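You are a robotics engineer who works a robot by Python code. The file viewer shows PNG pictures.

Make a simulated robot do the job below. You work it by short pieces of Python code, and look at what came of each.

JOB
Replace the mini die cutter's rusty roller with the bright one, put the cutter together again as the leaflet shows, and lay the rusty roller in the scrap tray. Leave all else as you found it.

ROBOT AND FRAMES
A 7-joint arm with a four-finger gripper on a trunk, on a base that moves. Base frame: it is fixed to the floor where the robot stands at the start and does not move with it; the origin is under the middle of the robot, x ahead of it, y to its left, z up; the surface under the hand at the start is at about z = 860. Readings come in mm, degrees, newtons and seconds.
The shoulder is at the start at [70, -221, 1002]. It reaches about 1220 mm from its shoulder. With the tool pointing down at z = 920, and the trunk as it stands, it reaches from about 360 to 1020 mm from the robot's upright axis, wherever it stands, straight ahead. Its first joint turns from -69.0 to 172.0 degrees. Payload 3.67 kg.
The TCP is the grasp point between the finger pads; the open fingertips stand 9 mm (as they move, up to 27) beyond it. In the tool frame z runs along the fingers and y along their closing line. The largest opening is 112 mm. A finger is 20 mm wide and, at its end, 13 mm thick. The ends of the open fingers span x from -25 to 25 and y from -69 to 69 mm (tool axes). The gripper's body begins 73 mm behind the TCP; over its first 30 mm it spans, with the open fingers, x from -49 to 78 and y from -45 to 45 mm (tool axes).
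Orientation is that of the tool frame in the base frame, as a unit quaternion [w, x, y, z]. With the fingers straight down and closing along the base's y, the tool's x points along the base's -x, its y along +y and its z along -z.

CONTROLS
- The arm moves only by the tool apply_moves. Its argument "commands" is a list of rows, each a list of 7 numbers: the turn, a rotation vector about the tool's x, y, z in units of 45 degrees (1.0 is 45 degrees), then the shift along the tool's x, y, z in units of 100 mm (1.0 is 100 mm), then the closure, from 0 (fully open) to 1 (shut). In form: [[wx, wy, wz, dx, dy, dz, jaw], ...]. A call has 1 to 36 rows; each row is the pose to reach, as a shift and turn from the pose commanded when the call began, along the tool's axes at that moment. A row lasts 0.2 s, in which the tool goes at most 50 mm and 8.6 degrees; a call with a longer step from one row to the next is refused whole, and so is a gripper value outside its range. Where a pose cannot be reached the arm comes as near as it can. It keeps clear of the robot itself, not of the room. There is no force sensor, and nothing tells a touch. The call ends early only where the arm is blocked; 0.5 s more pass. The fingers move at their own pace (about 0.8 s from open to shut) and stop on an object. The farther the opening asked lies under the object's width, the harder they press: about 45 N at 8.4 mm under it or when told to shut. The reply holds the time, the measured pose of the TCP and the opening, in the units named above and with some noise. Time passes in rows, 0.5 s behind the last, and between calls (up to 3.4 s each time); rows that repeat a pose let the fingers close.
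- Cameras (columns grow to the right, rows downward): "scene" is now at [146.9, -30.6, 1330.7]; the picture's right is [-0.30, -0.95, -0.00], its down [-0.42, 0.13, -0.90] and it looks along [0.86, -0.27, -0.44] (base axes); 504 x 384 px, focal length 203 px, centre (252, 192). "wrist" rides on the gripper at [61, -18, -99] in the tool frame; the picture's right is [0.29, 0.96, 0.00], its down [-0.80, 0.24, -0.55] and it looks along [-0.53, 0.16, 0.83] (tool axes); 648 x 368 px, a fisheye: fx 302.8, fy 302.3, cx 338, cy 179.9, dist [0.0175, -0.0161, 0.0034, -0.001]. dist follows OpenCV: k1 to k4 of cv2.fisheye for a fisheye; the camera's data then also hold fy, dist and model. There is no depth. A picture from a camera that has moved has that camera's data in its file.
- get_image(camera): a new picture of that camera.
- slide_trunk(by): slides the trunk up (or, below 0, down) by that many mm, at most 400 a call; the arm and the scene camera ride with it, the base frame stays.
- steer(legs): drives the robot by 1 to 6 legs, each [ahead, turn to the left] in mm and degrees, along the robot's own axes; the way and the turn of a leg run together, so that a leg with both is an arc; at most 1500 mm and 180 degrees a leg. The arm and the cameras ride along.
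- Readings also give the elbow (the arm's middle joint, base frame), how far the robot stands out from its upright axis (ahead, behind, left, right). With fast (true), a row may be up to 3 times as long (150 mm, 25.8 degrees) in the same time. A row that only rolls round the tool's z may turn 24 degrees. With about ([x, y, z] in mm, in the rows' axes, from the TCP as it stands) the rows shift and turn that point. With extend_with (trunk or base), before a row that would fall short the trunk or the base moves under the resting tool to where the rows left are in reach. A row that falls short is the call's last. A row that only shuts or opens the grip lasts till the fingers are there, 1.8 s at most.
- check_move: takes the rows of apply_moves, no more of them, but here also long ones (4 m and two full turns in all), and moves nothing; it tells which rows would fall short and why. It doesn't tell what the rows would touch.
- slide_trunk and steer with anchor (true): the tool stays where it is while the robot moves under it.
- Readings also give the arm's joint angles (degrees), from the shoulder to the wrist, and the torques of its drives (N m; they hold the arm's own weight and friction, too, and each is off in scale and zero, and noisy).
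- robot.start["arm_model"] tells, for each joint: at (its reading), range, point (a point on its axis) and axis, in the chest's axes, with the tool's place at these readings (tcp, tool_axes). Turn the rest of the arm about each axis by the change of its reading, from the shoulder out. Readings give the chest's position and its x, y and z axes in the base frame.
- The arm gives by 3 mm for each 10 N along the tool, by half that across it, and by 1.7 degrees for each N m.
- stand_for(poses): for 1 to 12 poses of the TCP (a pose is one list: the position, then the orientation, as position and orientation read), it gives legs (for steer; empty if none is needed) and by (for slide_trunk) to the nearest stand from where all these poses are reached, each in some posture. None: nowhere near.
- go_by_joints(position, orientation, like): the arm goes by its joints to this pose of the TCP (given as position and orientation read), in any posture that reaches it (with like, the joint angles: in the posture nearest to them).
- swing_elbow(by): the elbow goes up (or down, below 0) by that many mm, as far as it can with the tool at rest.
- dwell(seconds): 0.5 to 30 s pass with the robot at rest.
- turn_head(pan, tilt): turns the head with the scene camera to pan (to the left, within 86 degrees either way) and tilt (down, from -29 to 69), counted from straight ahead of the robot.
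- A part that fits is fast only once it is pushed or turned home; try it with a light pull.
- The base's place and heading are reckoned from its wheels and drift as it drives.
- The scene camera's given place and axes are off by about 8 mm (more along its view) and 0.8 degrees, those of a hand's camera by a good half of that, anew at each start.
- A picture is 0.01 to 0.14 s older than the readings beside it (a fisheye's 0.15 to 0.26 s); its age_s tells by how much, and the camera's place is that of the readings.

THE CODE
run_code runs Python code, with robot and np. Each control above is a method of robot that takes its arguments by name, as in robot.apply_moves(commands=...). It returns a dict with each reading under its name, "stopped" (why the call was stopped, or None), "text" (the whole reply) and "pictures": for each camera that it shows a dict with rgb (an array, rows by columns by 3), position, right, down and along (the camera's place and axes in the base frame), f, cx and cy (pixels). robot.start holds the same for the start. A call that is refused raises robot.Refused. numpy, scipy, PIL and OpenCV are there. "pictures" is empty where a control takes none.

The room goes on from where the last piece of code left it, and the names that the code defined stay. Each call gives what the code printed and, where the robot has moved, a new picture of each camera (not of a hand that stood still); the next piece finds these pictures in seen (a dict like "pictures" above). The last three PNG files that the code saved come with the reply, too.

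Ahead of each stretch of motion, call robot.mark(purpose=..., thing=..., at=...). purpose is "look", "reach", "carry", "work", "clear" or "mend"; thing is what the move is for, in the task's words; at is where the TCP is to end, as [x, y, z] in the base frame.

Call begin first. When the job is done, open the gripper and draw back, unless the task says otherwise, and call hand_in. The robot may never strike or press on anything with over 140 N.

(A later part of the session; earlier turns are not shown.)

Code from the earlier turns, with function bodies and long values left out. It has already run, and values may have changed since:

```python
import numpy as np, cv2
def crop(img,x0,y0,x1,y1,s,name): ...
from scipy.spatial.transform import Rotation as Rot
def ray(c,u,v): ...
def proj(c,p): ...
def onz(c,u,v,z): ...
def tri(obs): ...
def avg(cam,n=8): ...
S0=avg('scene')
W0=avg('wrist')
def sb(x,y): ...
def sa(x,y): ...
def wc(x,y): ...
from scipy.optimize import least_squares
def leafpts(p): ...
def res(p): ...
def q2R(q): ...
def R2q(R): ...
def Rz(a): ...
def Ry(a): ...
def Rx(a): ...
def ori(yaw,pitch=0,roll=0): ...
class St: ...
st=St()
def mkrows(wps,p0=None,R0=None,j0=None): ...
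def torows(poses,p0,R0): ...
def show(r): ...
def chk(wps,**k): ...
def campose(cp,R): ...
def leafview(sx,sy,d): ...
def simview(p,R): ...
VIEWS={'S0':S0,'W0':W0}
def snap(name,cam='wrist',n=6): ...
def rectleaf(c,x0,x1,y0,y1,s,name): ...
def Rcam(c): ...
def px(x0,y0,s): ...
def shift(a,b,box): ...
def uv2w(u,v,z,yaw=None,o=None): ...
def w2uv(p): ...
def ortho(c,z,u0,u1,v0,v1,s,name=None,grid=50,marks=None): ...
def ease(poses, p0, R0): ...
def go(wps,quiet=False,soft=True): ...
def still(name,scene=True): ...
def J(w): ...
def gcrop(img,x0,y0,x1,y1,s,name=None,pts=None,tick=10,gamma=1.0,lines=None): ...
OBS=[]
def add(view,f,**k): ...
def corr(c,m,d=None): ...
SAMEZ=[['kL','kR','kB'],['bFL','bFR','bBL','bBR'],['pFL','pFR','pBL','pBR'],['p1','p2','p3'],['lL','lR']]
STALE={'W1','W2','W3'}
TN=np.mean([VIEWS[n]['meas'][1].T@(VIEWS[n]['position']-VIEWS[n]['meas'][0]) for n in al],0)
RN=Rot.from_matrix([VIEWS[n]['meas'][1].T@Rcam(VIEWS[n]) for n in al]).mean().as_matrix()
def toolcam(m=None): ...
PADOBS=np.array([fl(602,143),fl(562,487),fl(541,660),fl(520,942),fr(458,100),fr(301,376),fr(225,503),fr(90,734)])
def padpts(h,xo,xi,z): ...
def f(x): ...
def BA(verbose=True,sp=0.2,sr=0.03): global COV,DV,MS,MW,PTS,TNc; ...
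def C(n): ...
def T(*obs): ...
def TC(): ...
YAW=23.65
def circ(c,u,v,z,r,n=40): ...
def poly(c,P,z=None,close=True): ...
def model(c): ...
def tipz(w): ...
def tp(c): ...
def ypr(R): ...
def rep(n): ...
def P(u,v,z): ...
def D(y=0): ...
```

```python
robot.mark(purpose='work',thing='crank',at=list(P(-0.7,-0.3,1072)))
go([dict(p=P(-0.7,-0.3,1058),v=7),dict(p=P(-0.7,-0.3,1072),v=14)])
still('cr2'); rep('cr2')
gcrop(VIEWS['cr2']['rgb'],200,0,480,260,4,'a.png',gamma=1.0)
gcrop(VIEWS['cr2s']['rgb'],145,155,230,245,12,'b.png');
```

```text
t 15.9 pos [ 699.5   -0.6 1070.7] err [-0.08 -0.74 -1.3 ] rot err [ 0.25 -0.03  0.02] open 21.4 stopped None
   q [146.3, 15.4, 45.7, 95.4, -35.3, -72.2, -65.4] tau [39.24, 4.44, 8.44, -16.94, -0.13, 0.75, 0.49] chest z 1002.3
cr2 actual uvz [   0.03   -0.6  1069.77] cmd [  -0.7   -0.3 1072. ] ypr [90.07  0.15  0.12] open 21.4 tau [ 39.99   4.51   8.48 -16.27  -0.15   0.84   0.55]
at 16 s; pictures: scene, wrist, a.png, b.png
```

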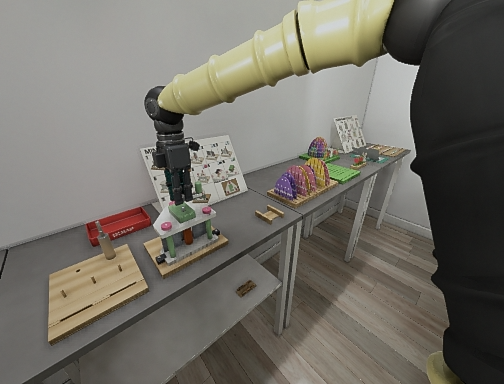

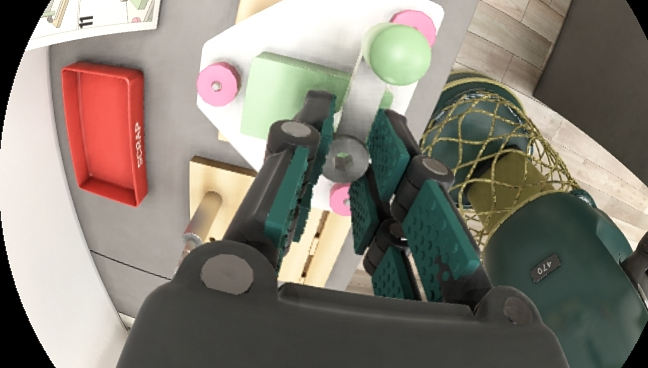

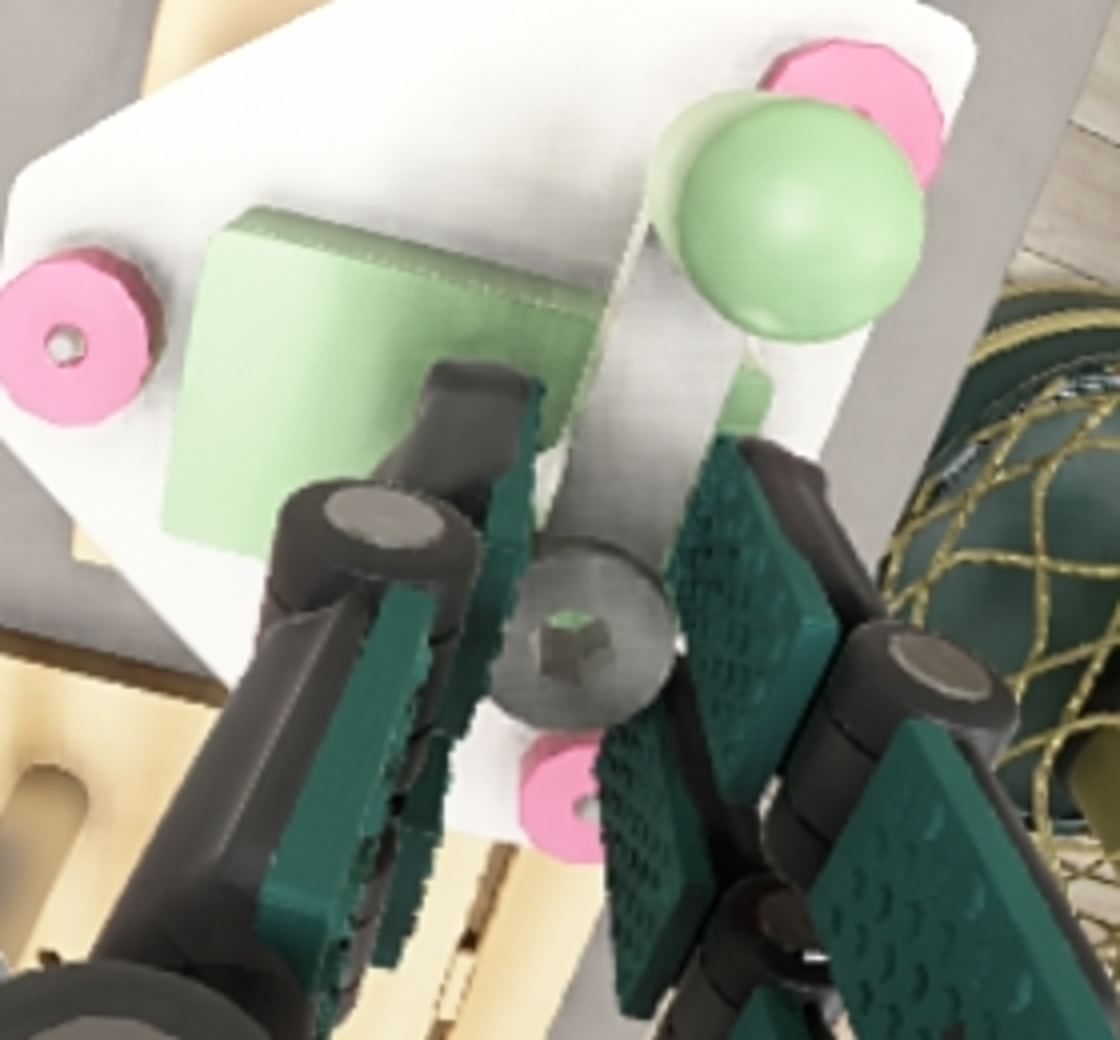

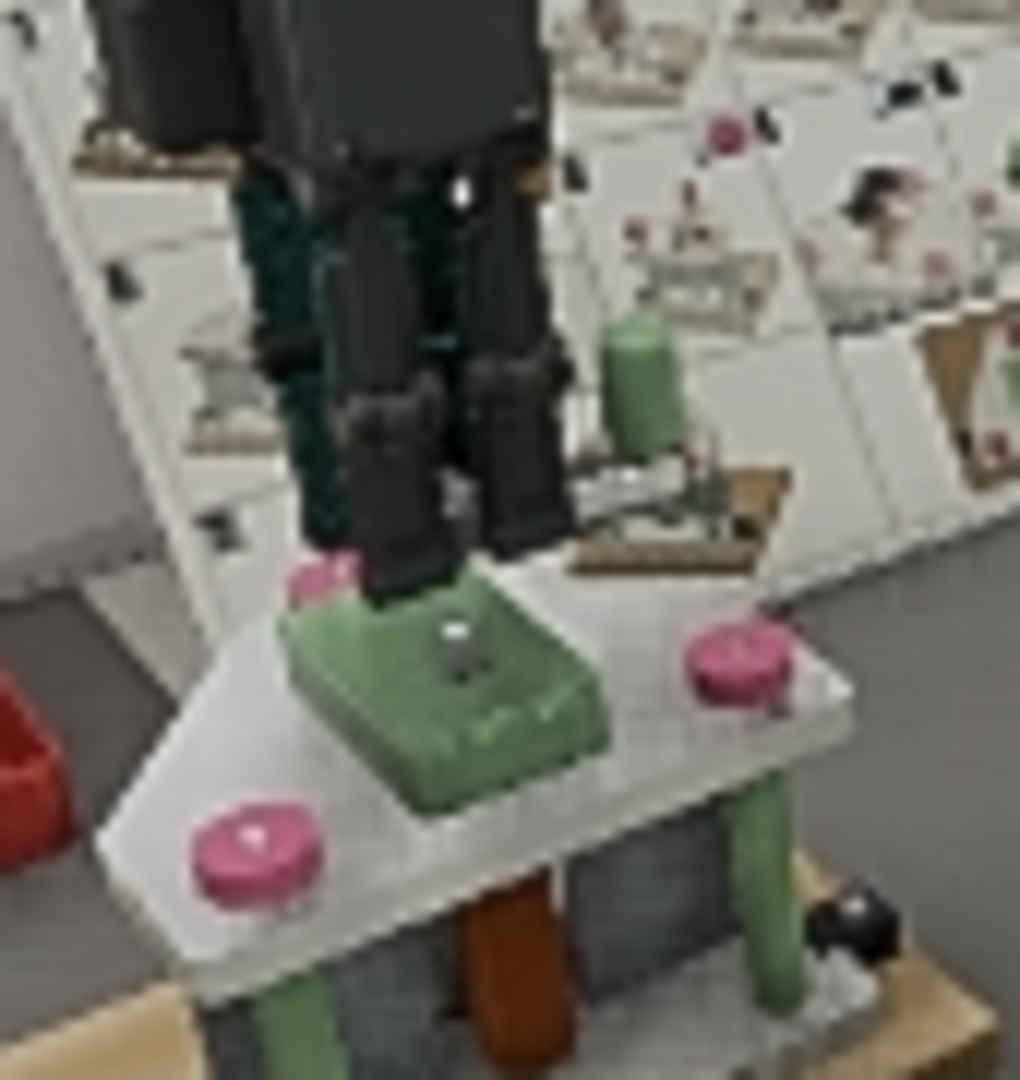

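```python
robot.mark(purpose='carry',thing='crank',at=list(P(145,-265,890)))
go([dict(p=P(85,-175,1052),v=42),dict(p=P(140,-258,945),v=42),dict(p=P(145,-265,903),v=25),dict(p=P(145,-265,890),v=7)])
still('cr3'); rep('cr3')
gcrop(VIEWS['cr3']['rgb'],200,0,480,260,4,'a.png',gamma=1.0)
gcrop(VIEWS['cr3s']['rgb'],195,150,295,235,11,'b.png');
```

```text
t 19.5 pos [ 938.8 -184.2  889.3] err [-0.43 -0.32 -0.7 ] rot err [ 0.25 -0.03  0.02] open 21.4 stopped None
   q [121.7, 18.4, 38.3, 66.5, -43.9, -71.3, -87.8] tau [56.16, -0.32, 9.83, -14.88, 0.01, 0.95, 0.48] chest z 1002.0
cr3 actual uvz [ 144.64 -266.12  889.37] cmd [ 145. -265.  890.] ypr [90.03  0.11  0.11] open 21.4 tau [ 57.07  -0.19   9.9  -14.98  -0.21   0.87   0.5 ]
at 20 s; pictures: scene, wrist, a.png, b.png
```

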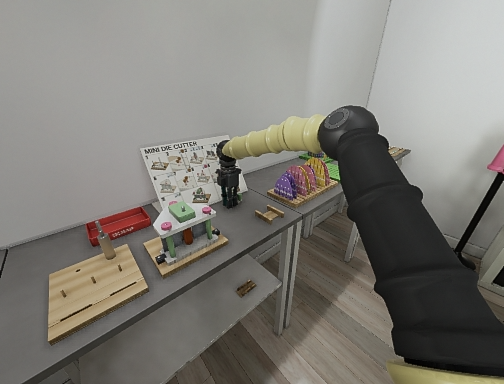

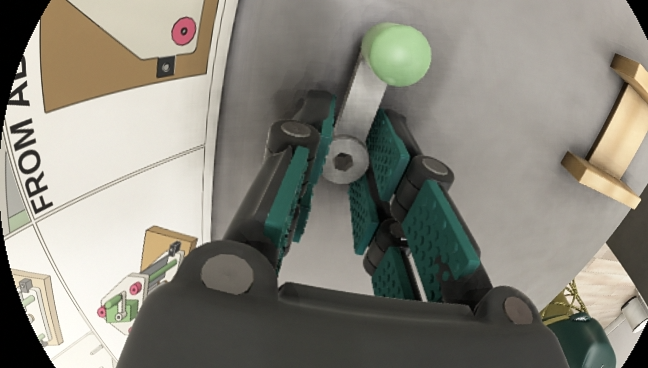

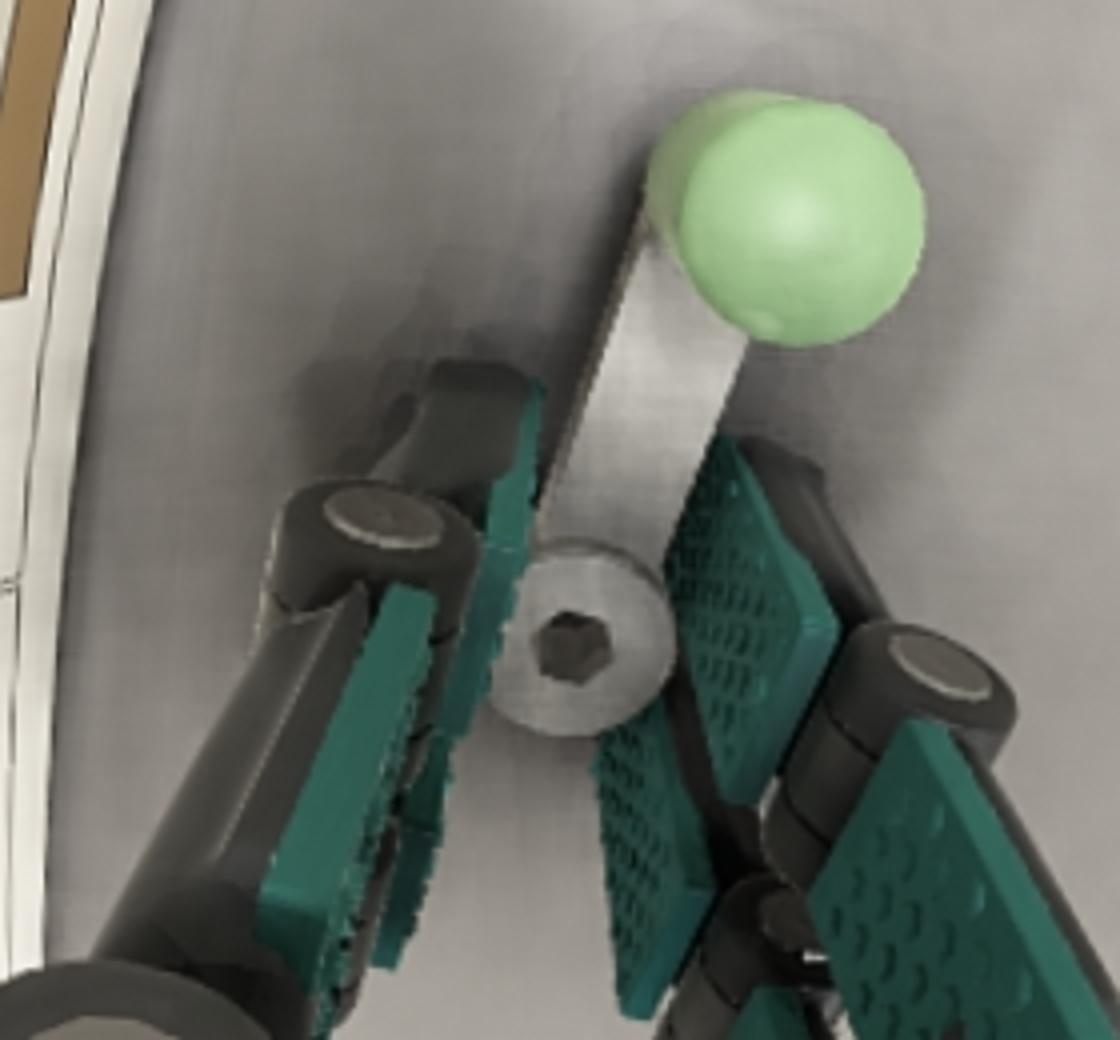

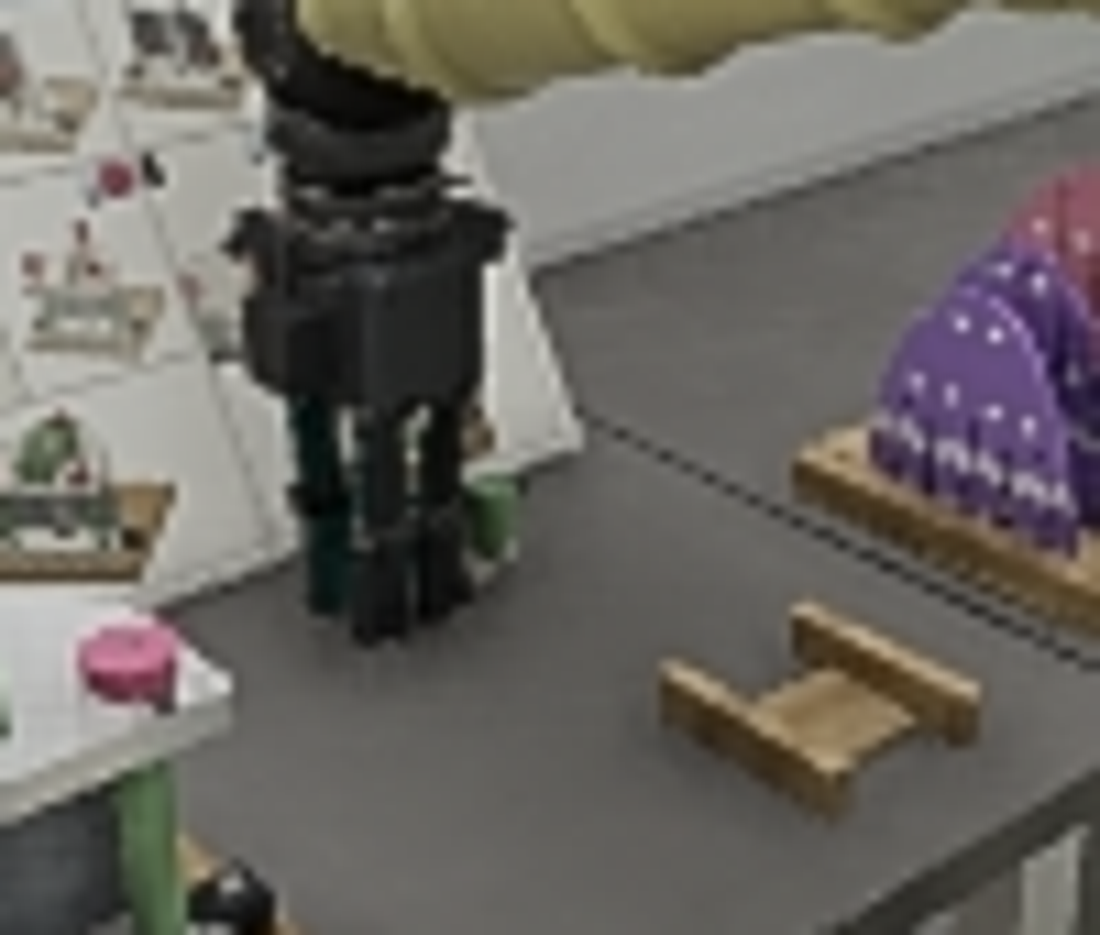

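```python
robot.mark(purpose='clear',thing='crank',at=list(P(145,-265,940)))
go([dict(j=J(46),jnow=True,n=2)],quiet=True)
snap('cr4')
gcrop(VIEWS['cr4']['rgb'],200,0,480,260,3,'a.png',gamma=1.0)
go([dict(p=P(143,-262,955),v=35)],soft=False,quiet=True)
robot.mark(purpose='reach',thing='cover',at=list(P(16.7,0,1019)))
go([dict(p=P(100,-190,1065),R=D(55),j=J(72),jnow=True,a=8.4),dict(p=P(16.7,0,1080),R=D(0),a=8.4)])
still('co0'); rep('co0')
gcrop(VIEWS['co0']['rgb'],180,0,480,260,4,'b.png',lines=model(C('co0')),gamma=1.3)
gcrop(VIEWS['co0s']['rgb'],195,150,295,235,10,'c.png');
```

```text
t 24.7 pos [ 716.1    7.  1079.5] err [ 0.7 -0.4 -0.5] rot err [-0.09 -0.14  0.25] open 72.5 stopped None
   q [154.4, 2.1, 28.8, 92.2, -15.0, -66.6, 7.8] tau [37.41, 10.26, 2.31, -19.08, -0.02, 0.76, 0.5] chest z 1002.3
co0 actual uvz [  17.15    2.05 1077.3 ] cmd [  16.7   -0.  1080. ] ypr [-0.13  0.03 -0.05] open 72.5 tau [ 37.34  10.91   1.93 -18.24  -0.08   0.74   0.55]
at 25 s; pictures: scene, wrist, a.png, b.png, c.png
```

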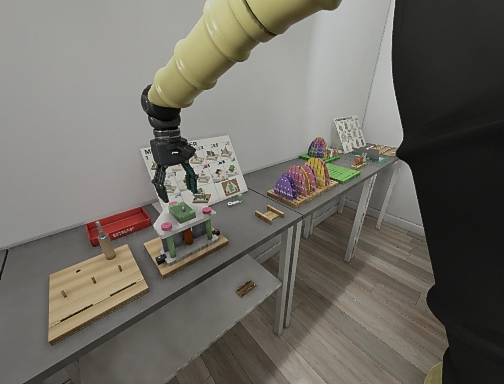

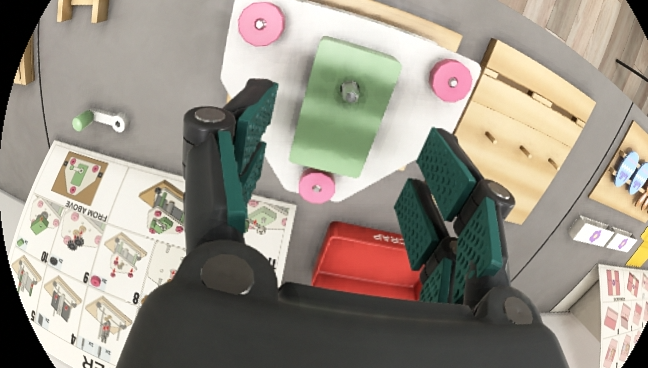

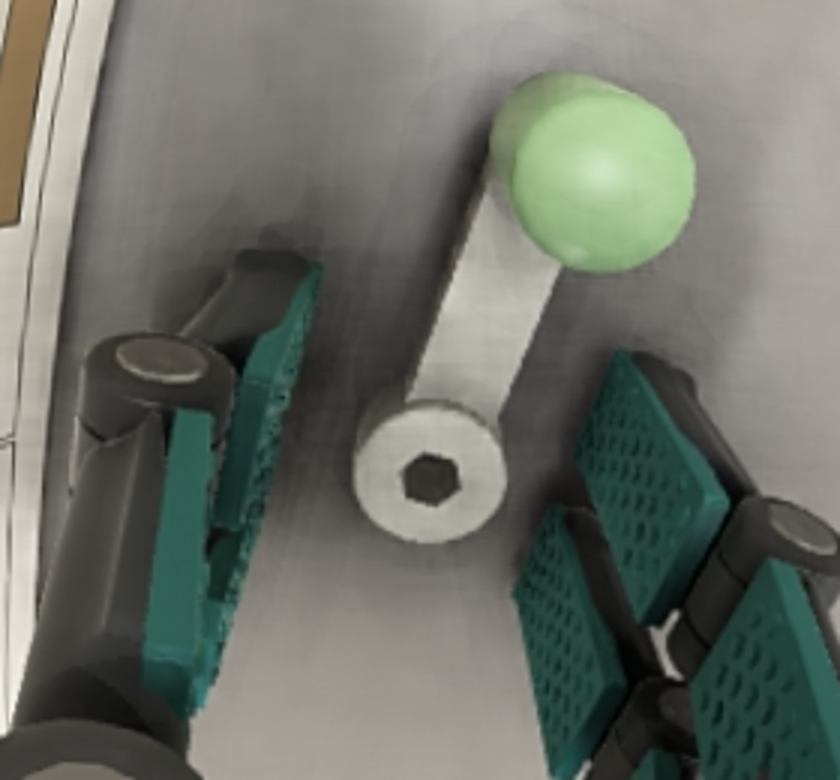

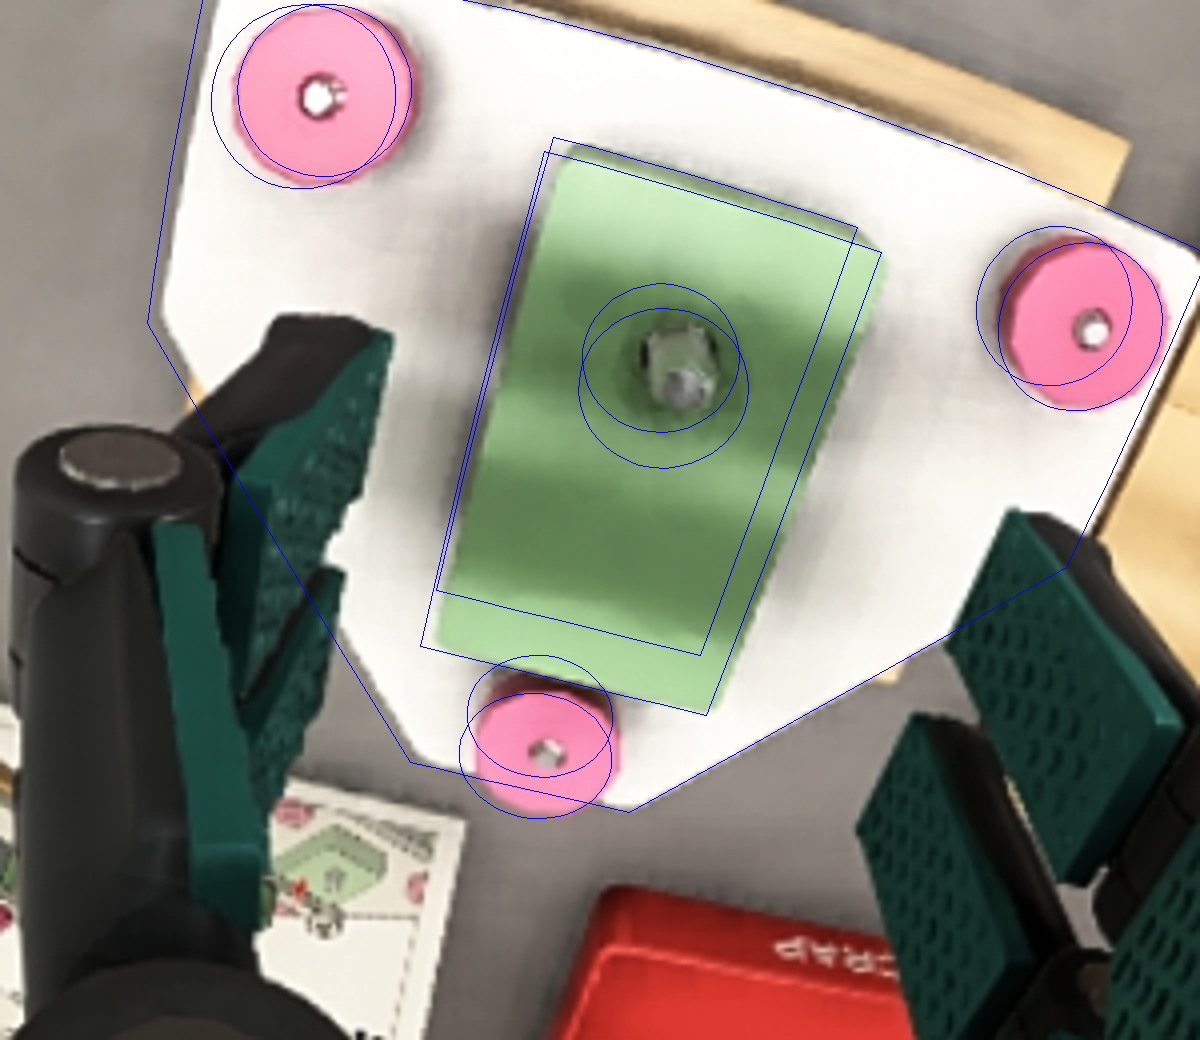

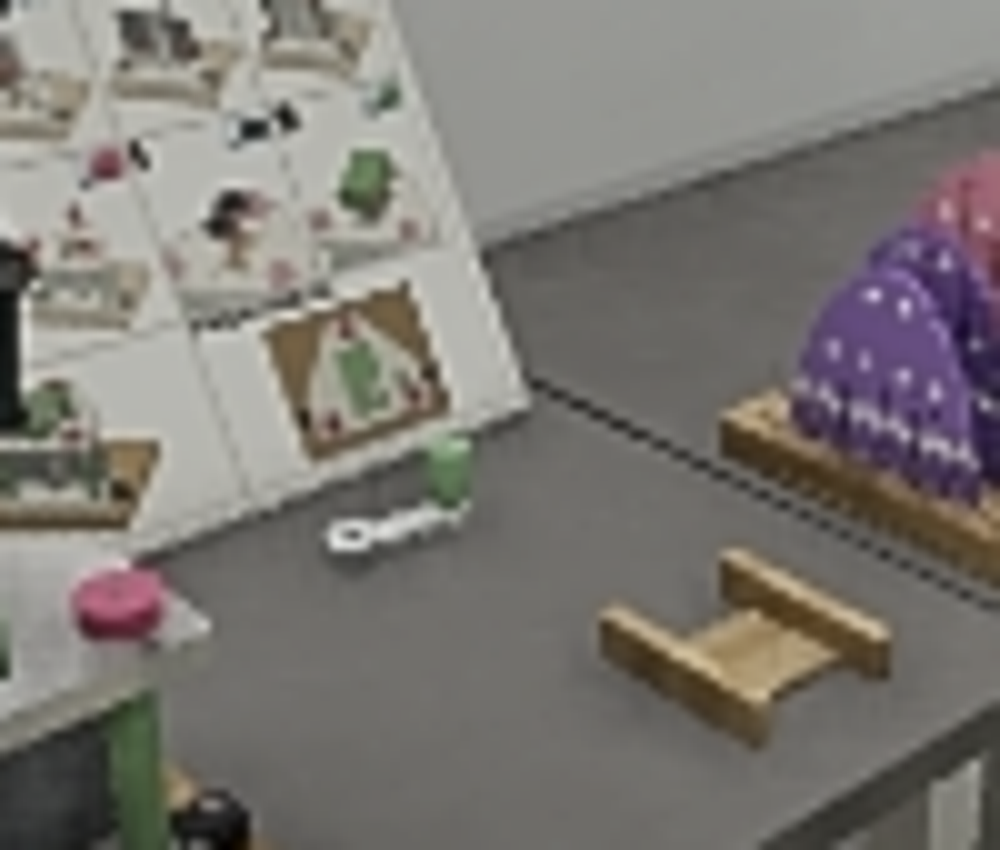

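```python
for n in ['W0','W3c','A1','A2','cr0','cr1','cr2','cr3','cr4','co0']:
    c=VIEWS[n]; p,R=tp(c); pm,Rm=c['meas']
    print(n,'cam-cmd',p-c['tcp'],np.degrees(Rot.from_matrix(R@c['Rt'].T).as_rotvec()),' meas-cmd',pm-c['tcp'],np.degrees(Rot.from_matrix(Rm@c['Rt'].T).as_rotvec()),'age',c['age_s'])
c=seen['wrist']; p,R=tp(c); print('seen',p-st.p,c['age_s'],shift(c['rgb'],VIEWS['co0']['rgb'],(280,20,420,220)))
c=snap('tmp'); p,R=tp(c); print('now',p-st.p,c['age_s'],shift(c['rgb'],VIEWS['co0']['rgb'],(280,20,420,220)))
print(st.last['text'])
for n in ['S0','A1s','A2s','cr0s','cr1s','cr2s','cr3s','co0s']: print(n,VIEWS[n]['position'],np.degrees(Rot.from_matrix(Rcam(VIEWS[n])@Rcam(S0).T).as_rotvec()),shift(S0['rgb'],VIEWS[n]['rgb'],(30,250,160,360))[0])
```

```text
W0 cam-cmd [0.04 0.29 0.82] [-0.09 -0.05 -0.01]  meas-cmd [-0.05 -0.2  -0.2 ] [ 0.    0.11 -0.11] age 0.236
W3c cam-cmd [-1.39  1.6  -0.81] [-0.01  0.11  0.12]  meas-cmd [-1.13 -0.03 -0.94] [-0.09  0.06  0.09] age 0.233
A1 cam-cmd [ 0.3   0.16 -0.87] [ 0.06 -0.15 -0.29]  meas-cmd [ 1.02 -0.31 -0.9 ] [ 0.16  0.03 -0.43] age 0.224
A2 cam-cmd [ 0.31 -0.08 -1.08] [0.13 0.02 0.18]  meas-cmd [ 0.61 -0.75 -0.2 ] [ 0.1  -0.06  0.24] age 0.244
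cr0 cam-cmd [ 1.53 -0.18 -0.77] [ 0.06 -0.15  0.08]  meas-cmd [ 0.86 -0.75 -1.1 ] [ 0.25 -0.03  0.02] age 0.232
cr1 cam-cmd [ 1.49  0.37 -0.57] [ 0.19 -0.02  0.04]  meas-cmd [ 1.72 -0.74 -0.4 ] [ 0.25 -0.03  0.02] age 0.245
cr2 cam-cmd [ 0.79  0.02 -2.23] [ 0.17 -0.09  0.07]  meas-cmd [ 0.82 -0.84 -1.1 ] [ 0.25 -0.03  0.02] age 0.222
cr3 cam-cmd [ 0.12 -1.17 -0.63] [ 0.15 -0.06  0.03]  meas-cmd [-0.43 -0.12 -0.7 ] [ 0.25 -0.03  0.02] age 0.246
cr4 cam-cmd [ 0.3  -1.53 -1.  ] [ 0.17 -0.04  0.03]  meas-cmd [-0.23 -0.52 -1.1 ] [ 0.25 -0.03  0.02] age 0.231
co0 cam-cmd [-0.41  2.06 -2.7 ] [-0.04 -0.05 -0.13]  meas-cmd [ 1.1 -0.6 -0.8] [-0.02  0.11 -0.11] age 0.24
seen [-0.41  2.06 -2.7 ] 0.24 ((-0.004733256804925645, 0.026537389862284044), 0.9839380638135804)
now [-0.41  2.06 -2.7 ] 0.24 ((-0.006677777421657538, 0.004620497217615593), 0.9938877289825016)
clock: 25.2
position: [716.5, 6.8, 1079.2]
orientation: [-0.001, -0.204, 0.979, 0.0]
opening: 72.5
joint angles: [154.4, 2.1, 28.7, 92.1, -14.9, -66.6, 8.0]
joint torques: [37.34, 10.91, 1.93, -18.24, -0.08, 0.74, 0.55]
elbow: [326.3, -221.5, 1458.1]
trunk travel left (down, up): [-450.0, 390.0]
robot x, y, heading: [6.1, 3.9, 0.3]
stands out: [780.0, 280.0, 300.0, 302.0]
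chest position: [0.0, -0.3, 1002.3]
chest axes: [[1.0, 0.0, -0.0001], [0.0, 1.0, 0.0], [0.0001, 0.0, 1.0]]
head pan, tilt: [-17.5, 25.8]
S0 [ 146.9  -30.6 1330.7] [0. 0. 0.] (0.5, 0.0)
A1s [ 147.   -30.8 1330.7] [0.01 0.01 0.  ] (0.534951543941105, 0.09858906853114036)
A2s [ 146.9  -30.7 1330.4] [0.   0.   0.01] (0.369444309959448, -0.07106955218833377)
cr0s [ 146.9  -30.7 1330.4] [0. 0. 0.] (0.30576264431799416, -0.08519220328732757)
cr1s [ 146.9  -30.7 1330.4] [ 0. -0.  0.] (0.2745159312169534, -0.04927803548796561)
cr2s [ 147.   -30.7 1330.2] [0. 0. 0.] (0.2940871859429848, 0.02919306834881752)
cr3s [ 147.   -30.8 1329.7] [0.01 0.01 0.  ] (0.24706153604886083, -0.08842236937658043)
co0s [ 146.8  -30.5 1331.1] [-0.01 -0.    0.  ] (0.6709896257491437, 0.10159202174496329)
at 25 s; pictures: none, as the robot has not moved
```

```python
for i in range(2):
    r=robot.check_move(commands=[[0,0,0,0,0,0,st.j]]); print({k:v for k,v in r.items() if k!='pictures'},list(r['pictures']))
WN=['W0','W3c','A1','A2','cr0','cr1','cr2','cr3','cr4','co0']
RN=Rot.from_matrix([VIEWS[n]['meas'][1].T@Rcam(VIEWS[n]) for n in WN]).mean().as_matrix()
Tn=np.array([(Rcam(VIEWS[n])@RN.T).T@(VIEWS[n]['position']-VIEWS[n]['meas'][0]) for n in WN]); TN=Tn.mean(0); print(TN,Tn.std(0)); print(Tn)
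```

```text
{'stopped': None, 'text': 'every row is in reach', 'every row is in reach': ''} []
{'stopped': None, 'text': 'every row is in reach', 'every row is in reach': ''} []
[ 59.79 -18.66 -99.3 ] [0.75 1.08 0.79]
[[  59.83  -18.58 -100.57]
 [  59.64  -17.44  -99.54]
 [  59.2   -18.6   -99.59]
 [  59.2   -19.06  -98.67]
 [  59.67  -19.92  -99.89]
 [  58.81  -19.31  -99.38]
 [  59.12  -19.38  -98.42]
 [  61.1   -19.15  -99.63]
 [  61.06  -19.15  -99.66]
 [  60.25  -16.03  -97.66]]
at 25 s; pictures: scene, wrist
```

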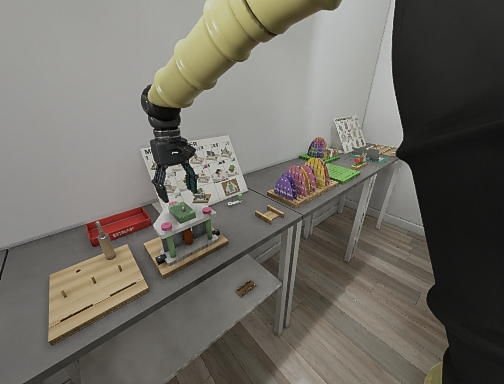

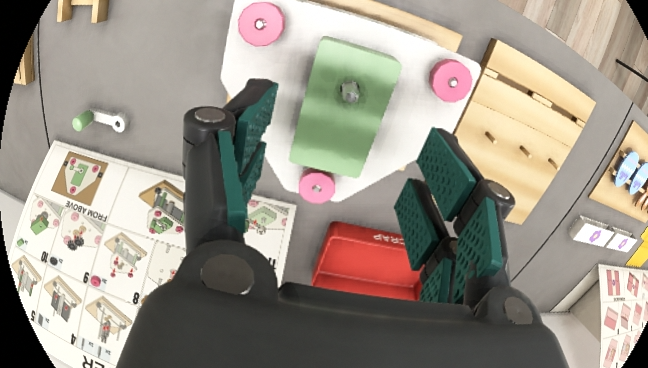

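```python
def toolpose(c):
    R=Rcam(c)@RN.T; pc=c['position']-R@TN
    return 0.85*c['meas'][0]+0.15*pc,R
def wcam(c,mw,d=None):
    p,R=toolpose(c)
    if d is not None: p=p+d[:3]; R=Rot.from_rotvec(np.radians(d[3:])).as_matrix()@R
    o=dict(c); o['position']=p+R@mw[:3]; o['right'],o['down'],o['along']=(R@RN@Rot.from_rotvec(np.radians(mw[3:])).as_matrix()).T; o['tp']=(p,R); return o
def toolcam(mw=None):
    mw=MW if mw is None else mw
    o=dict(W0); o['position']=mw[:3].copy(); o['right'],o['down'],o['along']=(RN@Rot.from_rotvec(np.radians(mw[3:])).as_matrix()).T; return o
TC=toolcam
def BA(verbose=True,sp=0.4,sr=0.035,pts=True):
    global MW,MS,PTS,DV,COV,GP
    vs=sorted({o[0] for o in OBS}); ns=[n for n in sorted({o[1] for o in OBS}) if sum(o[1]==n for o in OBS)>=2]
    ob=[o for o in OBS if o[1] in ns]
    P0=np.array([tri([(VIEWS[v],*q) for v,m,q in ob if m==n])[0] for n in ns])
    def unpack(x): return x[:6],x[6:12],x[12:12+6*len(vs)].reshape(-1,6),x[12+6*len(vs):-6].reshape(-1,3),x[-6:]
    idx={v:[i for i,o in enumerate(ob) if o[0]==v] for v in vs}
    pi=np.array([ns.index(o[1]) for o in ob]); Q=np.array([o[2] for o in ob])
    def f(x,raw=False):
        mw,ms,dv,Pp,g=unpack(x); E=np.zeros((len(ob),2)); R=[]
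        for i,v in enumerate(vs):
            fish=VIEWS[v].get('model')=='fisheye'
            c=wcam(VIEWS[v],mw,dv[i]) if fish else corr(VIEWS[v],ms,dv[i]); E[idx[v]]=proj(c,Pp[pi[idx[v]]])-Q[idx[v]]
            k=30 if v in STALE else 1
            R+=list(dv[i,:3]/(sp*k))+list(dv[i,3:]/(sr*k))
        if raw: return E
        R+=list((mw-np.r_[TN,0,0,0])/[4,4,4,.4,.4,.4])+list(ms/[5,5,8,.6,.6,.6])
        R+=list((proj(toolcam(mw),padpts(56.05+g[0],25+g[1],5+g[2],9)+g[3:])-PADOBS).ravel()/.4)+list(g/[.3,.4,.4,.15,.3,.5])
        for gg in SAMEZ:
            z=[Pp[ns.index(n),2] for n in gg if n in ns]
            if len(z)>1: R+=list((np.array(z)-np.mean(z))/0.2)
        return np.r_[E.ravel()/0.3,R]
    s=least_squares(f,np.r_[TN,np.zeros(9+6*len(vs)),P0.ravel(),np.zeros(6)],loss='soft_l1',f_scale=2)
    MW,MS,dv,Pp,GP=unpack(s.x); PTS=dict(zip(ns,Pp)); DV=dict(zip(vs,dv)); COV=np.linalg.inv(s.jac.T@s.jac); sd=np.sqrt(np.diag(COV))
    E=f(s.x,True)
    if verbose:
        print('MW',MW,'sd',sd[:6]);print('MS',MS,'sd',sd[6:12]); print('rms',np.sqrt((E**2).mean()),'g',GP)
        for v in vs: print('  ',v,DV[v])
        if pts:
            for i,n in enumerate(ns): print(n,'uv',w2uv(PTS[n]),'sd',sd[12+6*len(vs)+3*i:][:3])
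        for o,e in zip(ob,E):
            if np.abs(e).max()>0.7: print('  big',o[0],o[1],e)
def C(n):
    c=VIEWS[n]
    return wcam(c,MW,DV.get(n)) if c.get('model')=='fisheye' else corr(c,MS,DV.get(n))
def rep(n):
    c=VIEWS[n]; p,R=C(n)['tp']; print(n,'actual uvz',w2uv(p),'cmd',w2uv(c['tcp']),'ypr',ypr(R),'open',c.get('open'),'tau',c.get('tau'))
add('co0',px(180,0,4),kR=(321,96),kL=(1091,329),kB=(546,752),bFL=(1131,146))
add('cr2',px(200,0,4),kB=(66,345))
BA()
gcrop(VIEWS['co0']['rgb'],440,25,610,235,6,'a.png')
```

```text
MW [  64.31  -21.92 -104.2     0.14    0.12    0.53] sd [0.35 0.33 0.69 0.08 0.07 0.06]
MS [ 3.6   4.17 10.88 -0.69  0.28  0.25] sd [2.01 2.61 2.77 0.22 0.18 0.14]
rms 0.23162026404980532 g [-0.03 -0.22  0.19 -0.    0.15  0.01]
   A1 [-0.29 -0.26  0.28  0.01  0.01  0.01]
   A2 [ 0.27 -0.29 -0.26 -0.01 -0.01 -0.03]
   S0 [ 0.   -0.02 -0.03  0.    0.   -0.  ]
   W0 [ 0.23  0.2  -0.06  0.01 -0.01 -0.01]
   W1 [-3.32  2.21 -1.68  0.04  0.17 -0.53]
   co0 [-0.19 -0.12  0.07 -0.01  0.01  0.03]
   cr0 [0.08 0.5  0.   0.   0.   0.01]
   cr2 [-0.11  0.03 -0.    0.    0.    0.  ]
bBL uv [111.59 108.98 876.46] sd [0.58 0.67 1.26]
bBR uv [ 112.57 -109.69  876.52] sd [0.63 0.52 1.26]
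bFL uv [-59.8  108.96 876.42] sd [0.53 0.49 1.25]
bFR uv [ -59.69 -109.46  876.52] sd [0.46 0.56 1.25]
hub uv [  -0.13   -1.15 1022.43] sd [0.26 0.26 0.76]
kB uv [  79.65   -0.63 1000.37] sd [0.33 0.3  0.79]
kL uv [ -24.09   61.66 1000.4 ] sd [0.3  0.32 0.78]
kR uv [ -24.38  -62.29 1000.52] sd [0.27 0.32 0.78]
lL uv [ -8.82  95.42 894.64] sd [0.68 0.58 1.94]
p1 uv [ 32.89 190.09 895.72] sd [0.45 0.87 1.5 ]
p2 uv [ 33.56 250.31 895.69] sd [0.52 1.11 1.51]
p3 uv [ 33.42 311.01 895.71] sd [0.64 1.4  1.51]
pBL uv [147.09 339.14 874.38] sd [0.7  1.53 1.45]
pBR uv [147.97 150.32 874.33] sd [0.59 0.84 1.44]
pFL uv [-72.95 339.33 874.44] sd [0.89 1.22 1.45]
pFR uv [-72.97 149.51 874.26] sd [0.58 0.57 1.45]
  big S0 pFR [-0.02 -0.73]
  big co0 bFL [ 0.02 -1.03]
at 25 s; pictures: a.png
```

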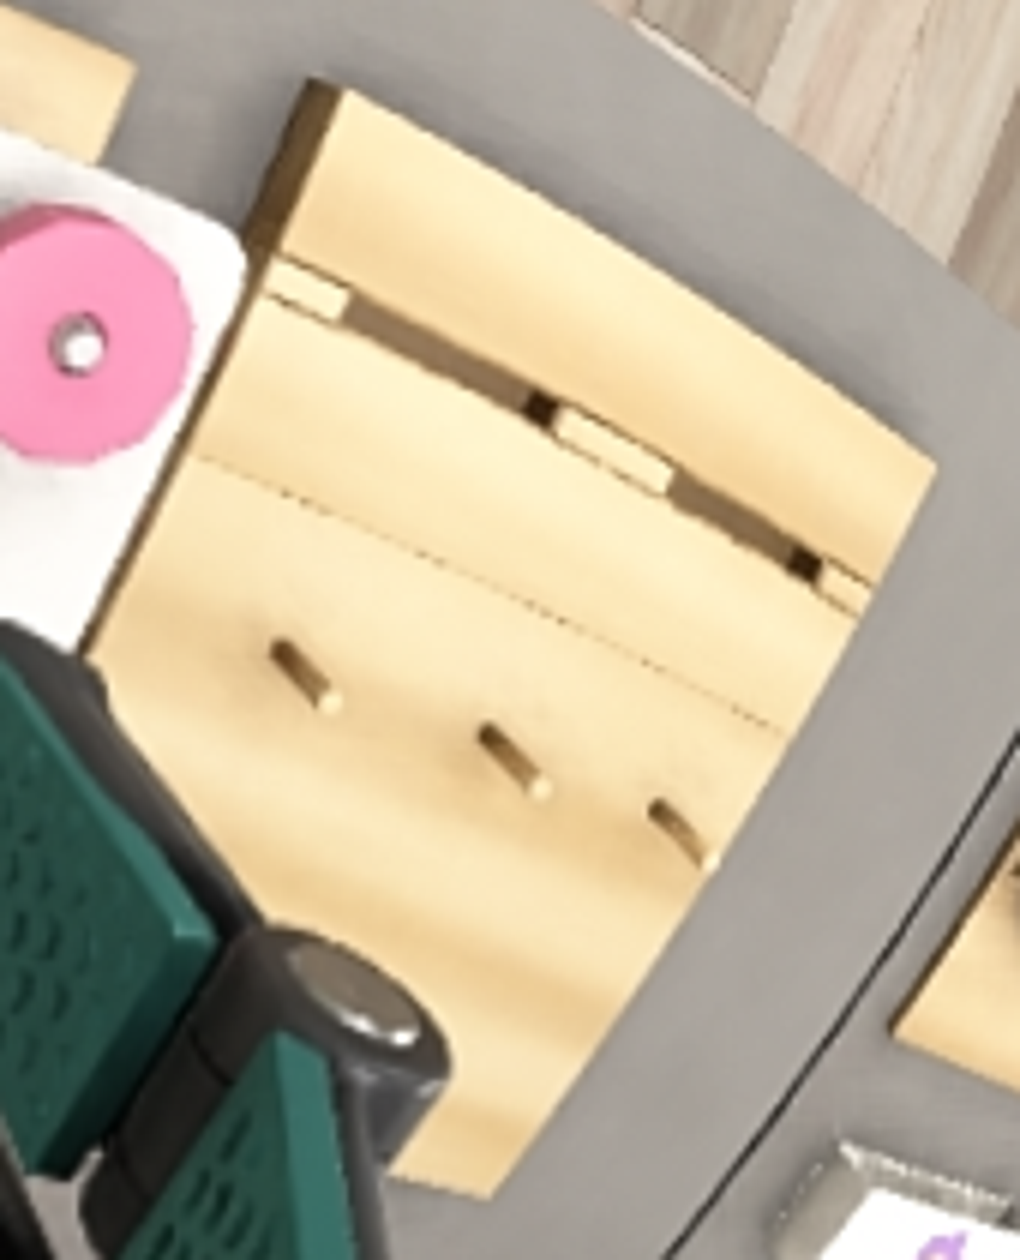

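```python
OBS[:]=[o for o in OBS if not(o[0]=='co0' and o[1]=='bFL')]
add('co0',px(440,25,6),pFR=(346,89),pFL=(937,467),pBL=(490,1198),p1=(329,701),p2=(540,788),p3=(708,861),bFL=(137,68))
BA(pts=False)
def still(name,scene=True):
    prev=np.array(st.last['position'])
    st.last=robot.dwell(seconds=0.5); c=snap(name); c['open']=st.last['opening']; c['tau']=np.array(st.last['joint torques']); c['q']=np.array(st.last['joint angles'])
    c['meas0']=prev
    if np.linalg.norm(prev-c['meas'][0])<1.3: c['meas']=(0.65*c['meas'][0]+0.35*prev,c['meas'][1])
    if scene: snap(name+'s','scene')
    return c
go([dict(p=P(16.2,0.3,1035),v=25),dict(p=P(16.2,0.3,1019.3),v=10)],quiet=True)
go([dict(j=J(39),jnow=True,n=2)])
still('co1'); rep('co1')
gcrop(VIEWS['co1']['rgb'],180,0,480,280,4,'b.png',gamma=1.0)
```

```text
MW [  64.29  -21.79 -104.19    0.15    0.09    0.53] sd [0.34 0.32 0.69 0.07 0.07 0.06]
MS [ 3.37  4.2  11.01 -0.7   0.31  0.29] sd [1.98 2.59 2.71 0.22 0.18 0.14]
rms 0.21820044760337498 g [-0.05 -0.22  0.19 -0.    0.19  0.01]
   A1 [-0.33 -0.27  0.31  0.01  0.01  0.  ]
   A2 [ 0.26 -0.3  -0.22 -0.   -0.01 -0.04]
   S0 [ 0.   -0.02 -0.03  0.    0.   -0.  ]
   W0 [ 0.29  0.22  0.04  0.03 -0.01 -0.03]
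   W1 [-3.36  2.06 -1.69  0.09  0.15 -0.56]
   co0 [-0.22 -0.11 -0.09 -0.04  0.01  0.1 ]
   cr0 [0.1  0.51 0.01 0.   0.   0.01]
   cr2 [-0.1   0.03 -0.    0.    0.    0.  ]
  big A1 p1 [-0.38  0.72]
  big S0 pFR [-0.04 -0.71]
t 27.2 pos [ 716.5    6.2 1020.1] err [ 1.68 -1.27  0.8 ] rot err [ 0.    0.   -0.11] open 50.3 stopped None
   q [152.0, 1.7, 28.0, 95.9, -16.3, -60.5, 9.1] tau [38.21, 10.66, 1.9, -17.77, -0.2, 0.67, 0.52] chest z 1002.0
co1 actual uvz [  17.05   -1.18 1020.02] cmd [  16.2    0.3 1019.3] ypr [-0.11  0.17 -0.05] open 50.3 tau [ 38.77  11.15   2.41 -17.87  -0.18   0.79   0.47]
at 28 s; pictures: scene, wrist, b.png
```

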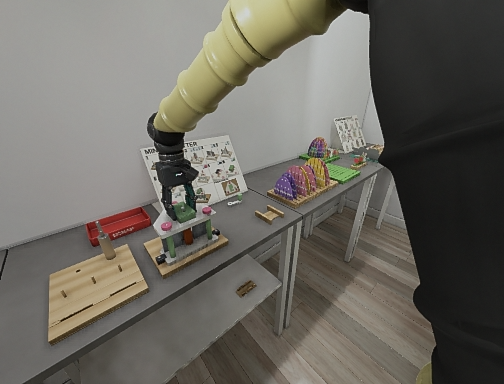

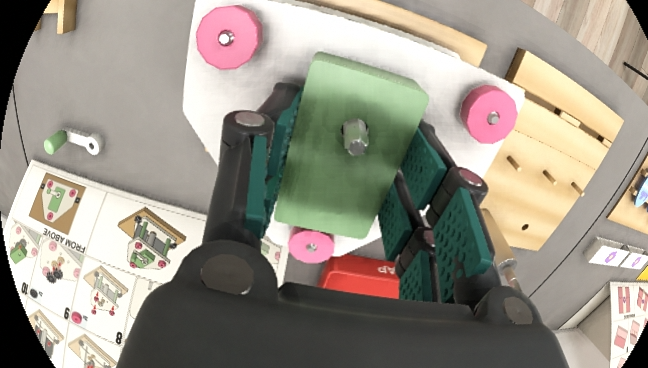

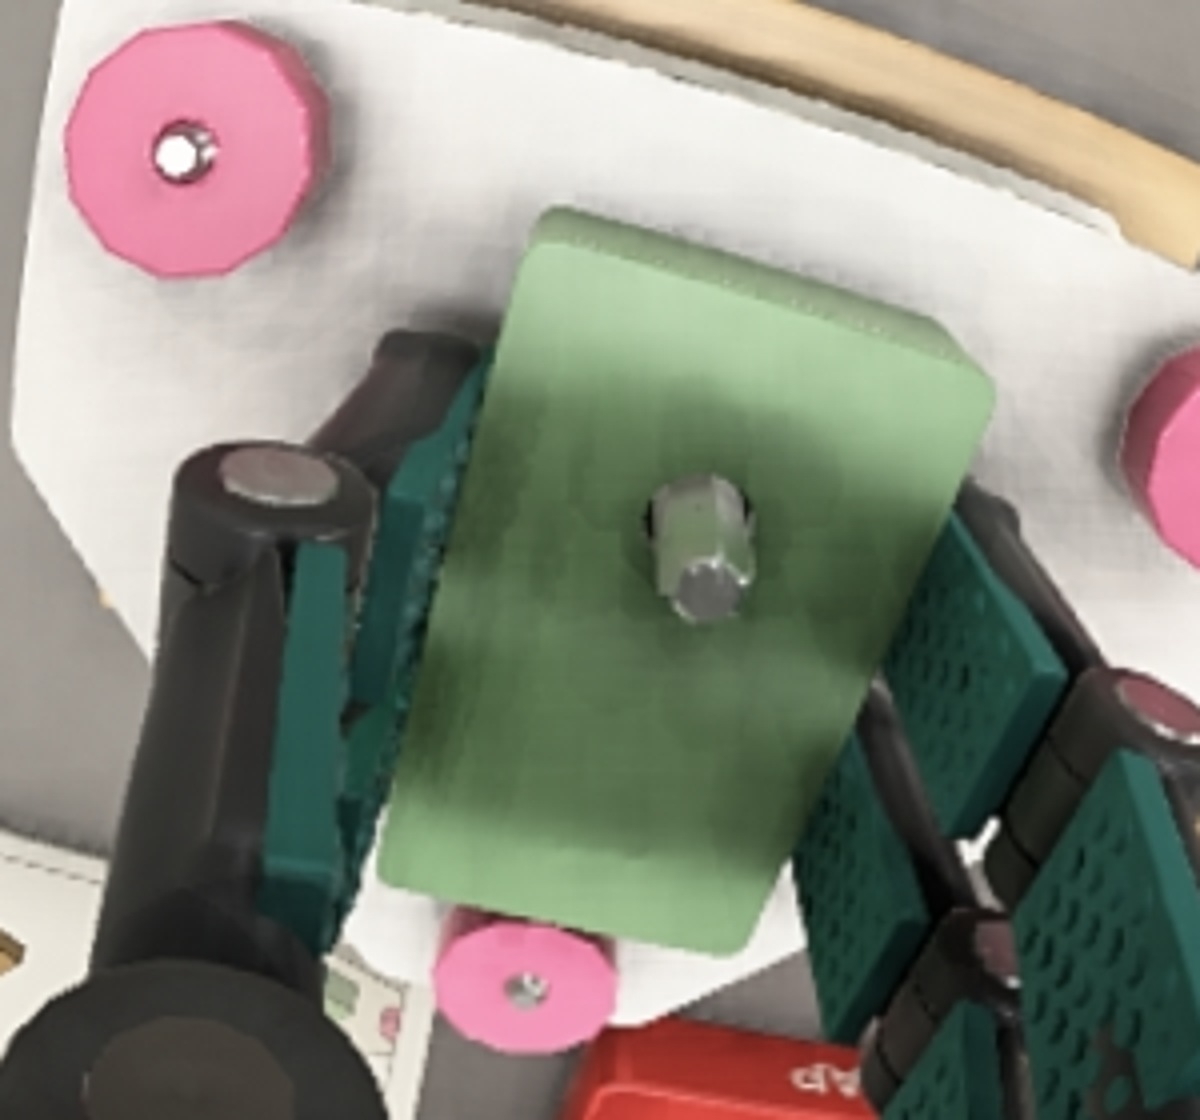

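```python
robot.mark(purpose='work',thing='cover',at=list(P(16.2,0,1072)))
go([dict(p=P(16.2,0.0,1040),v=7),dict(p=P(16.2,0.0,1072),v=16)])
still('co2'); rep('co2')
gcrop(VIEWS['co2']['rgb'],180,0,480,280,4,'a.png',gamma=1.0)
gcrop(VIEWS['co2s']['rgb'],145,165,225,240,13,'b.png');
```

```text
t 29.2 pos [ 714.5    5.8 1071.7] err [-0.44 -1.4  -0.3 ] rot err [ 0.    0.   -0.11] open 50.3 stopped None
   q [154.2, 2.2, 28.7, 92.8, -15.2, -65.8, 8.2] tau [37.1, 10.4, 2.0, -18.58, -0.13, 0.81, 0.58] chest z 1002.0
co2 actual uvz [  15.46   -0.83 1071.3 ] cmd [  16.2   -0.  1072. ] ypr [-0.03  0.08 -0.03] open 50.3 tau [ 37.48   9.98   2.15 -18.31  -0.07   0.8    0.48]
at 30 s; pictures: scene, wrist, a.png, b.png
```

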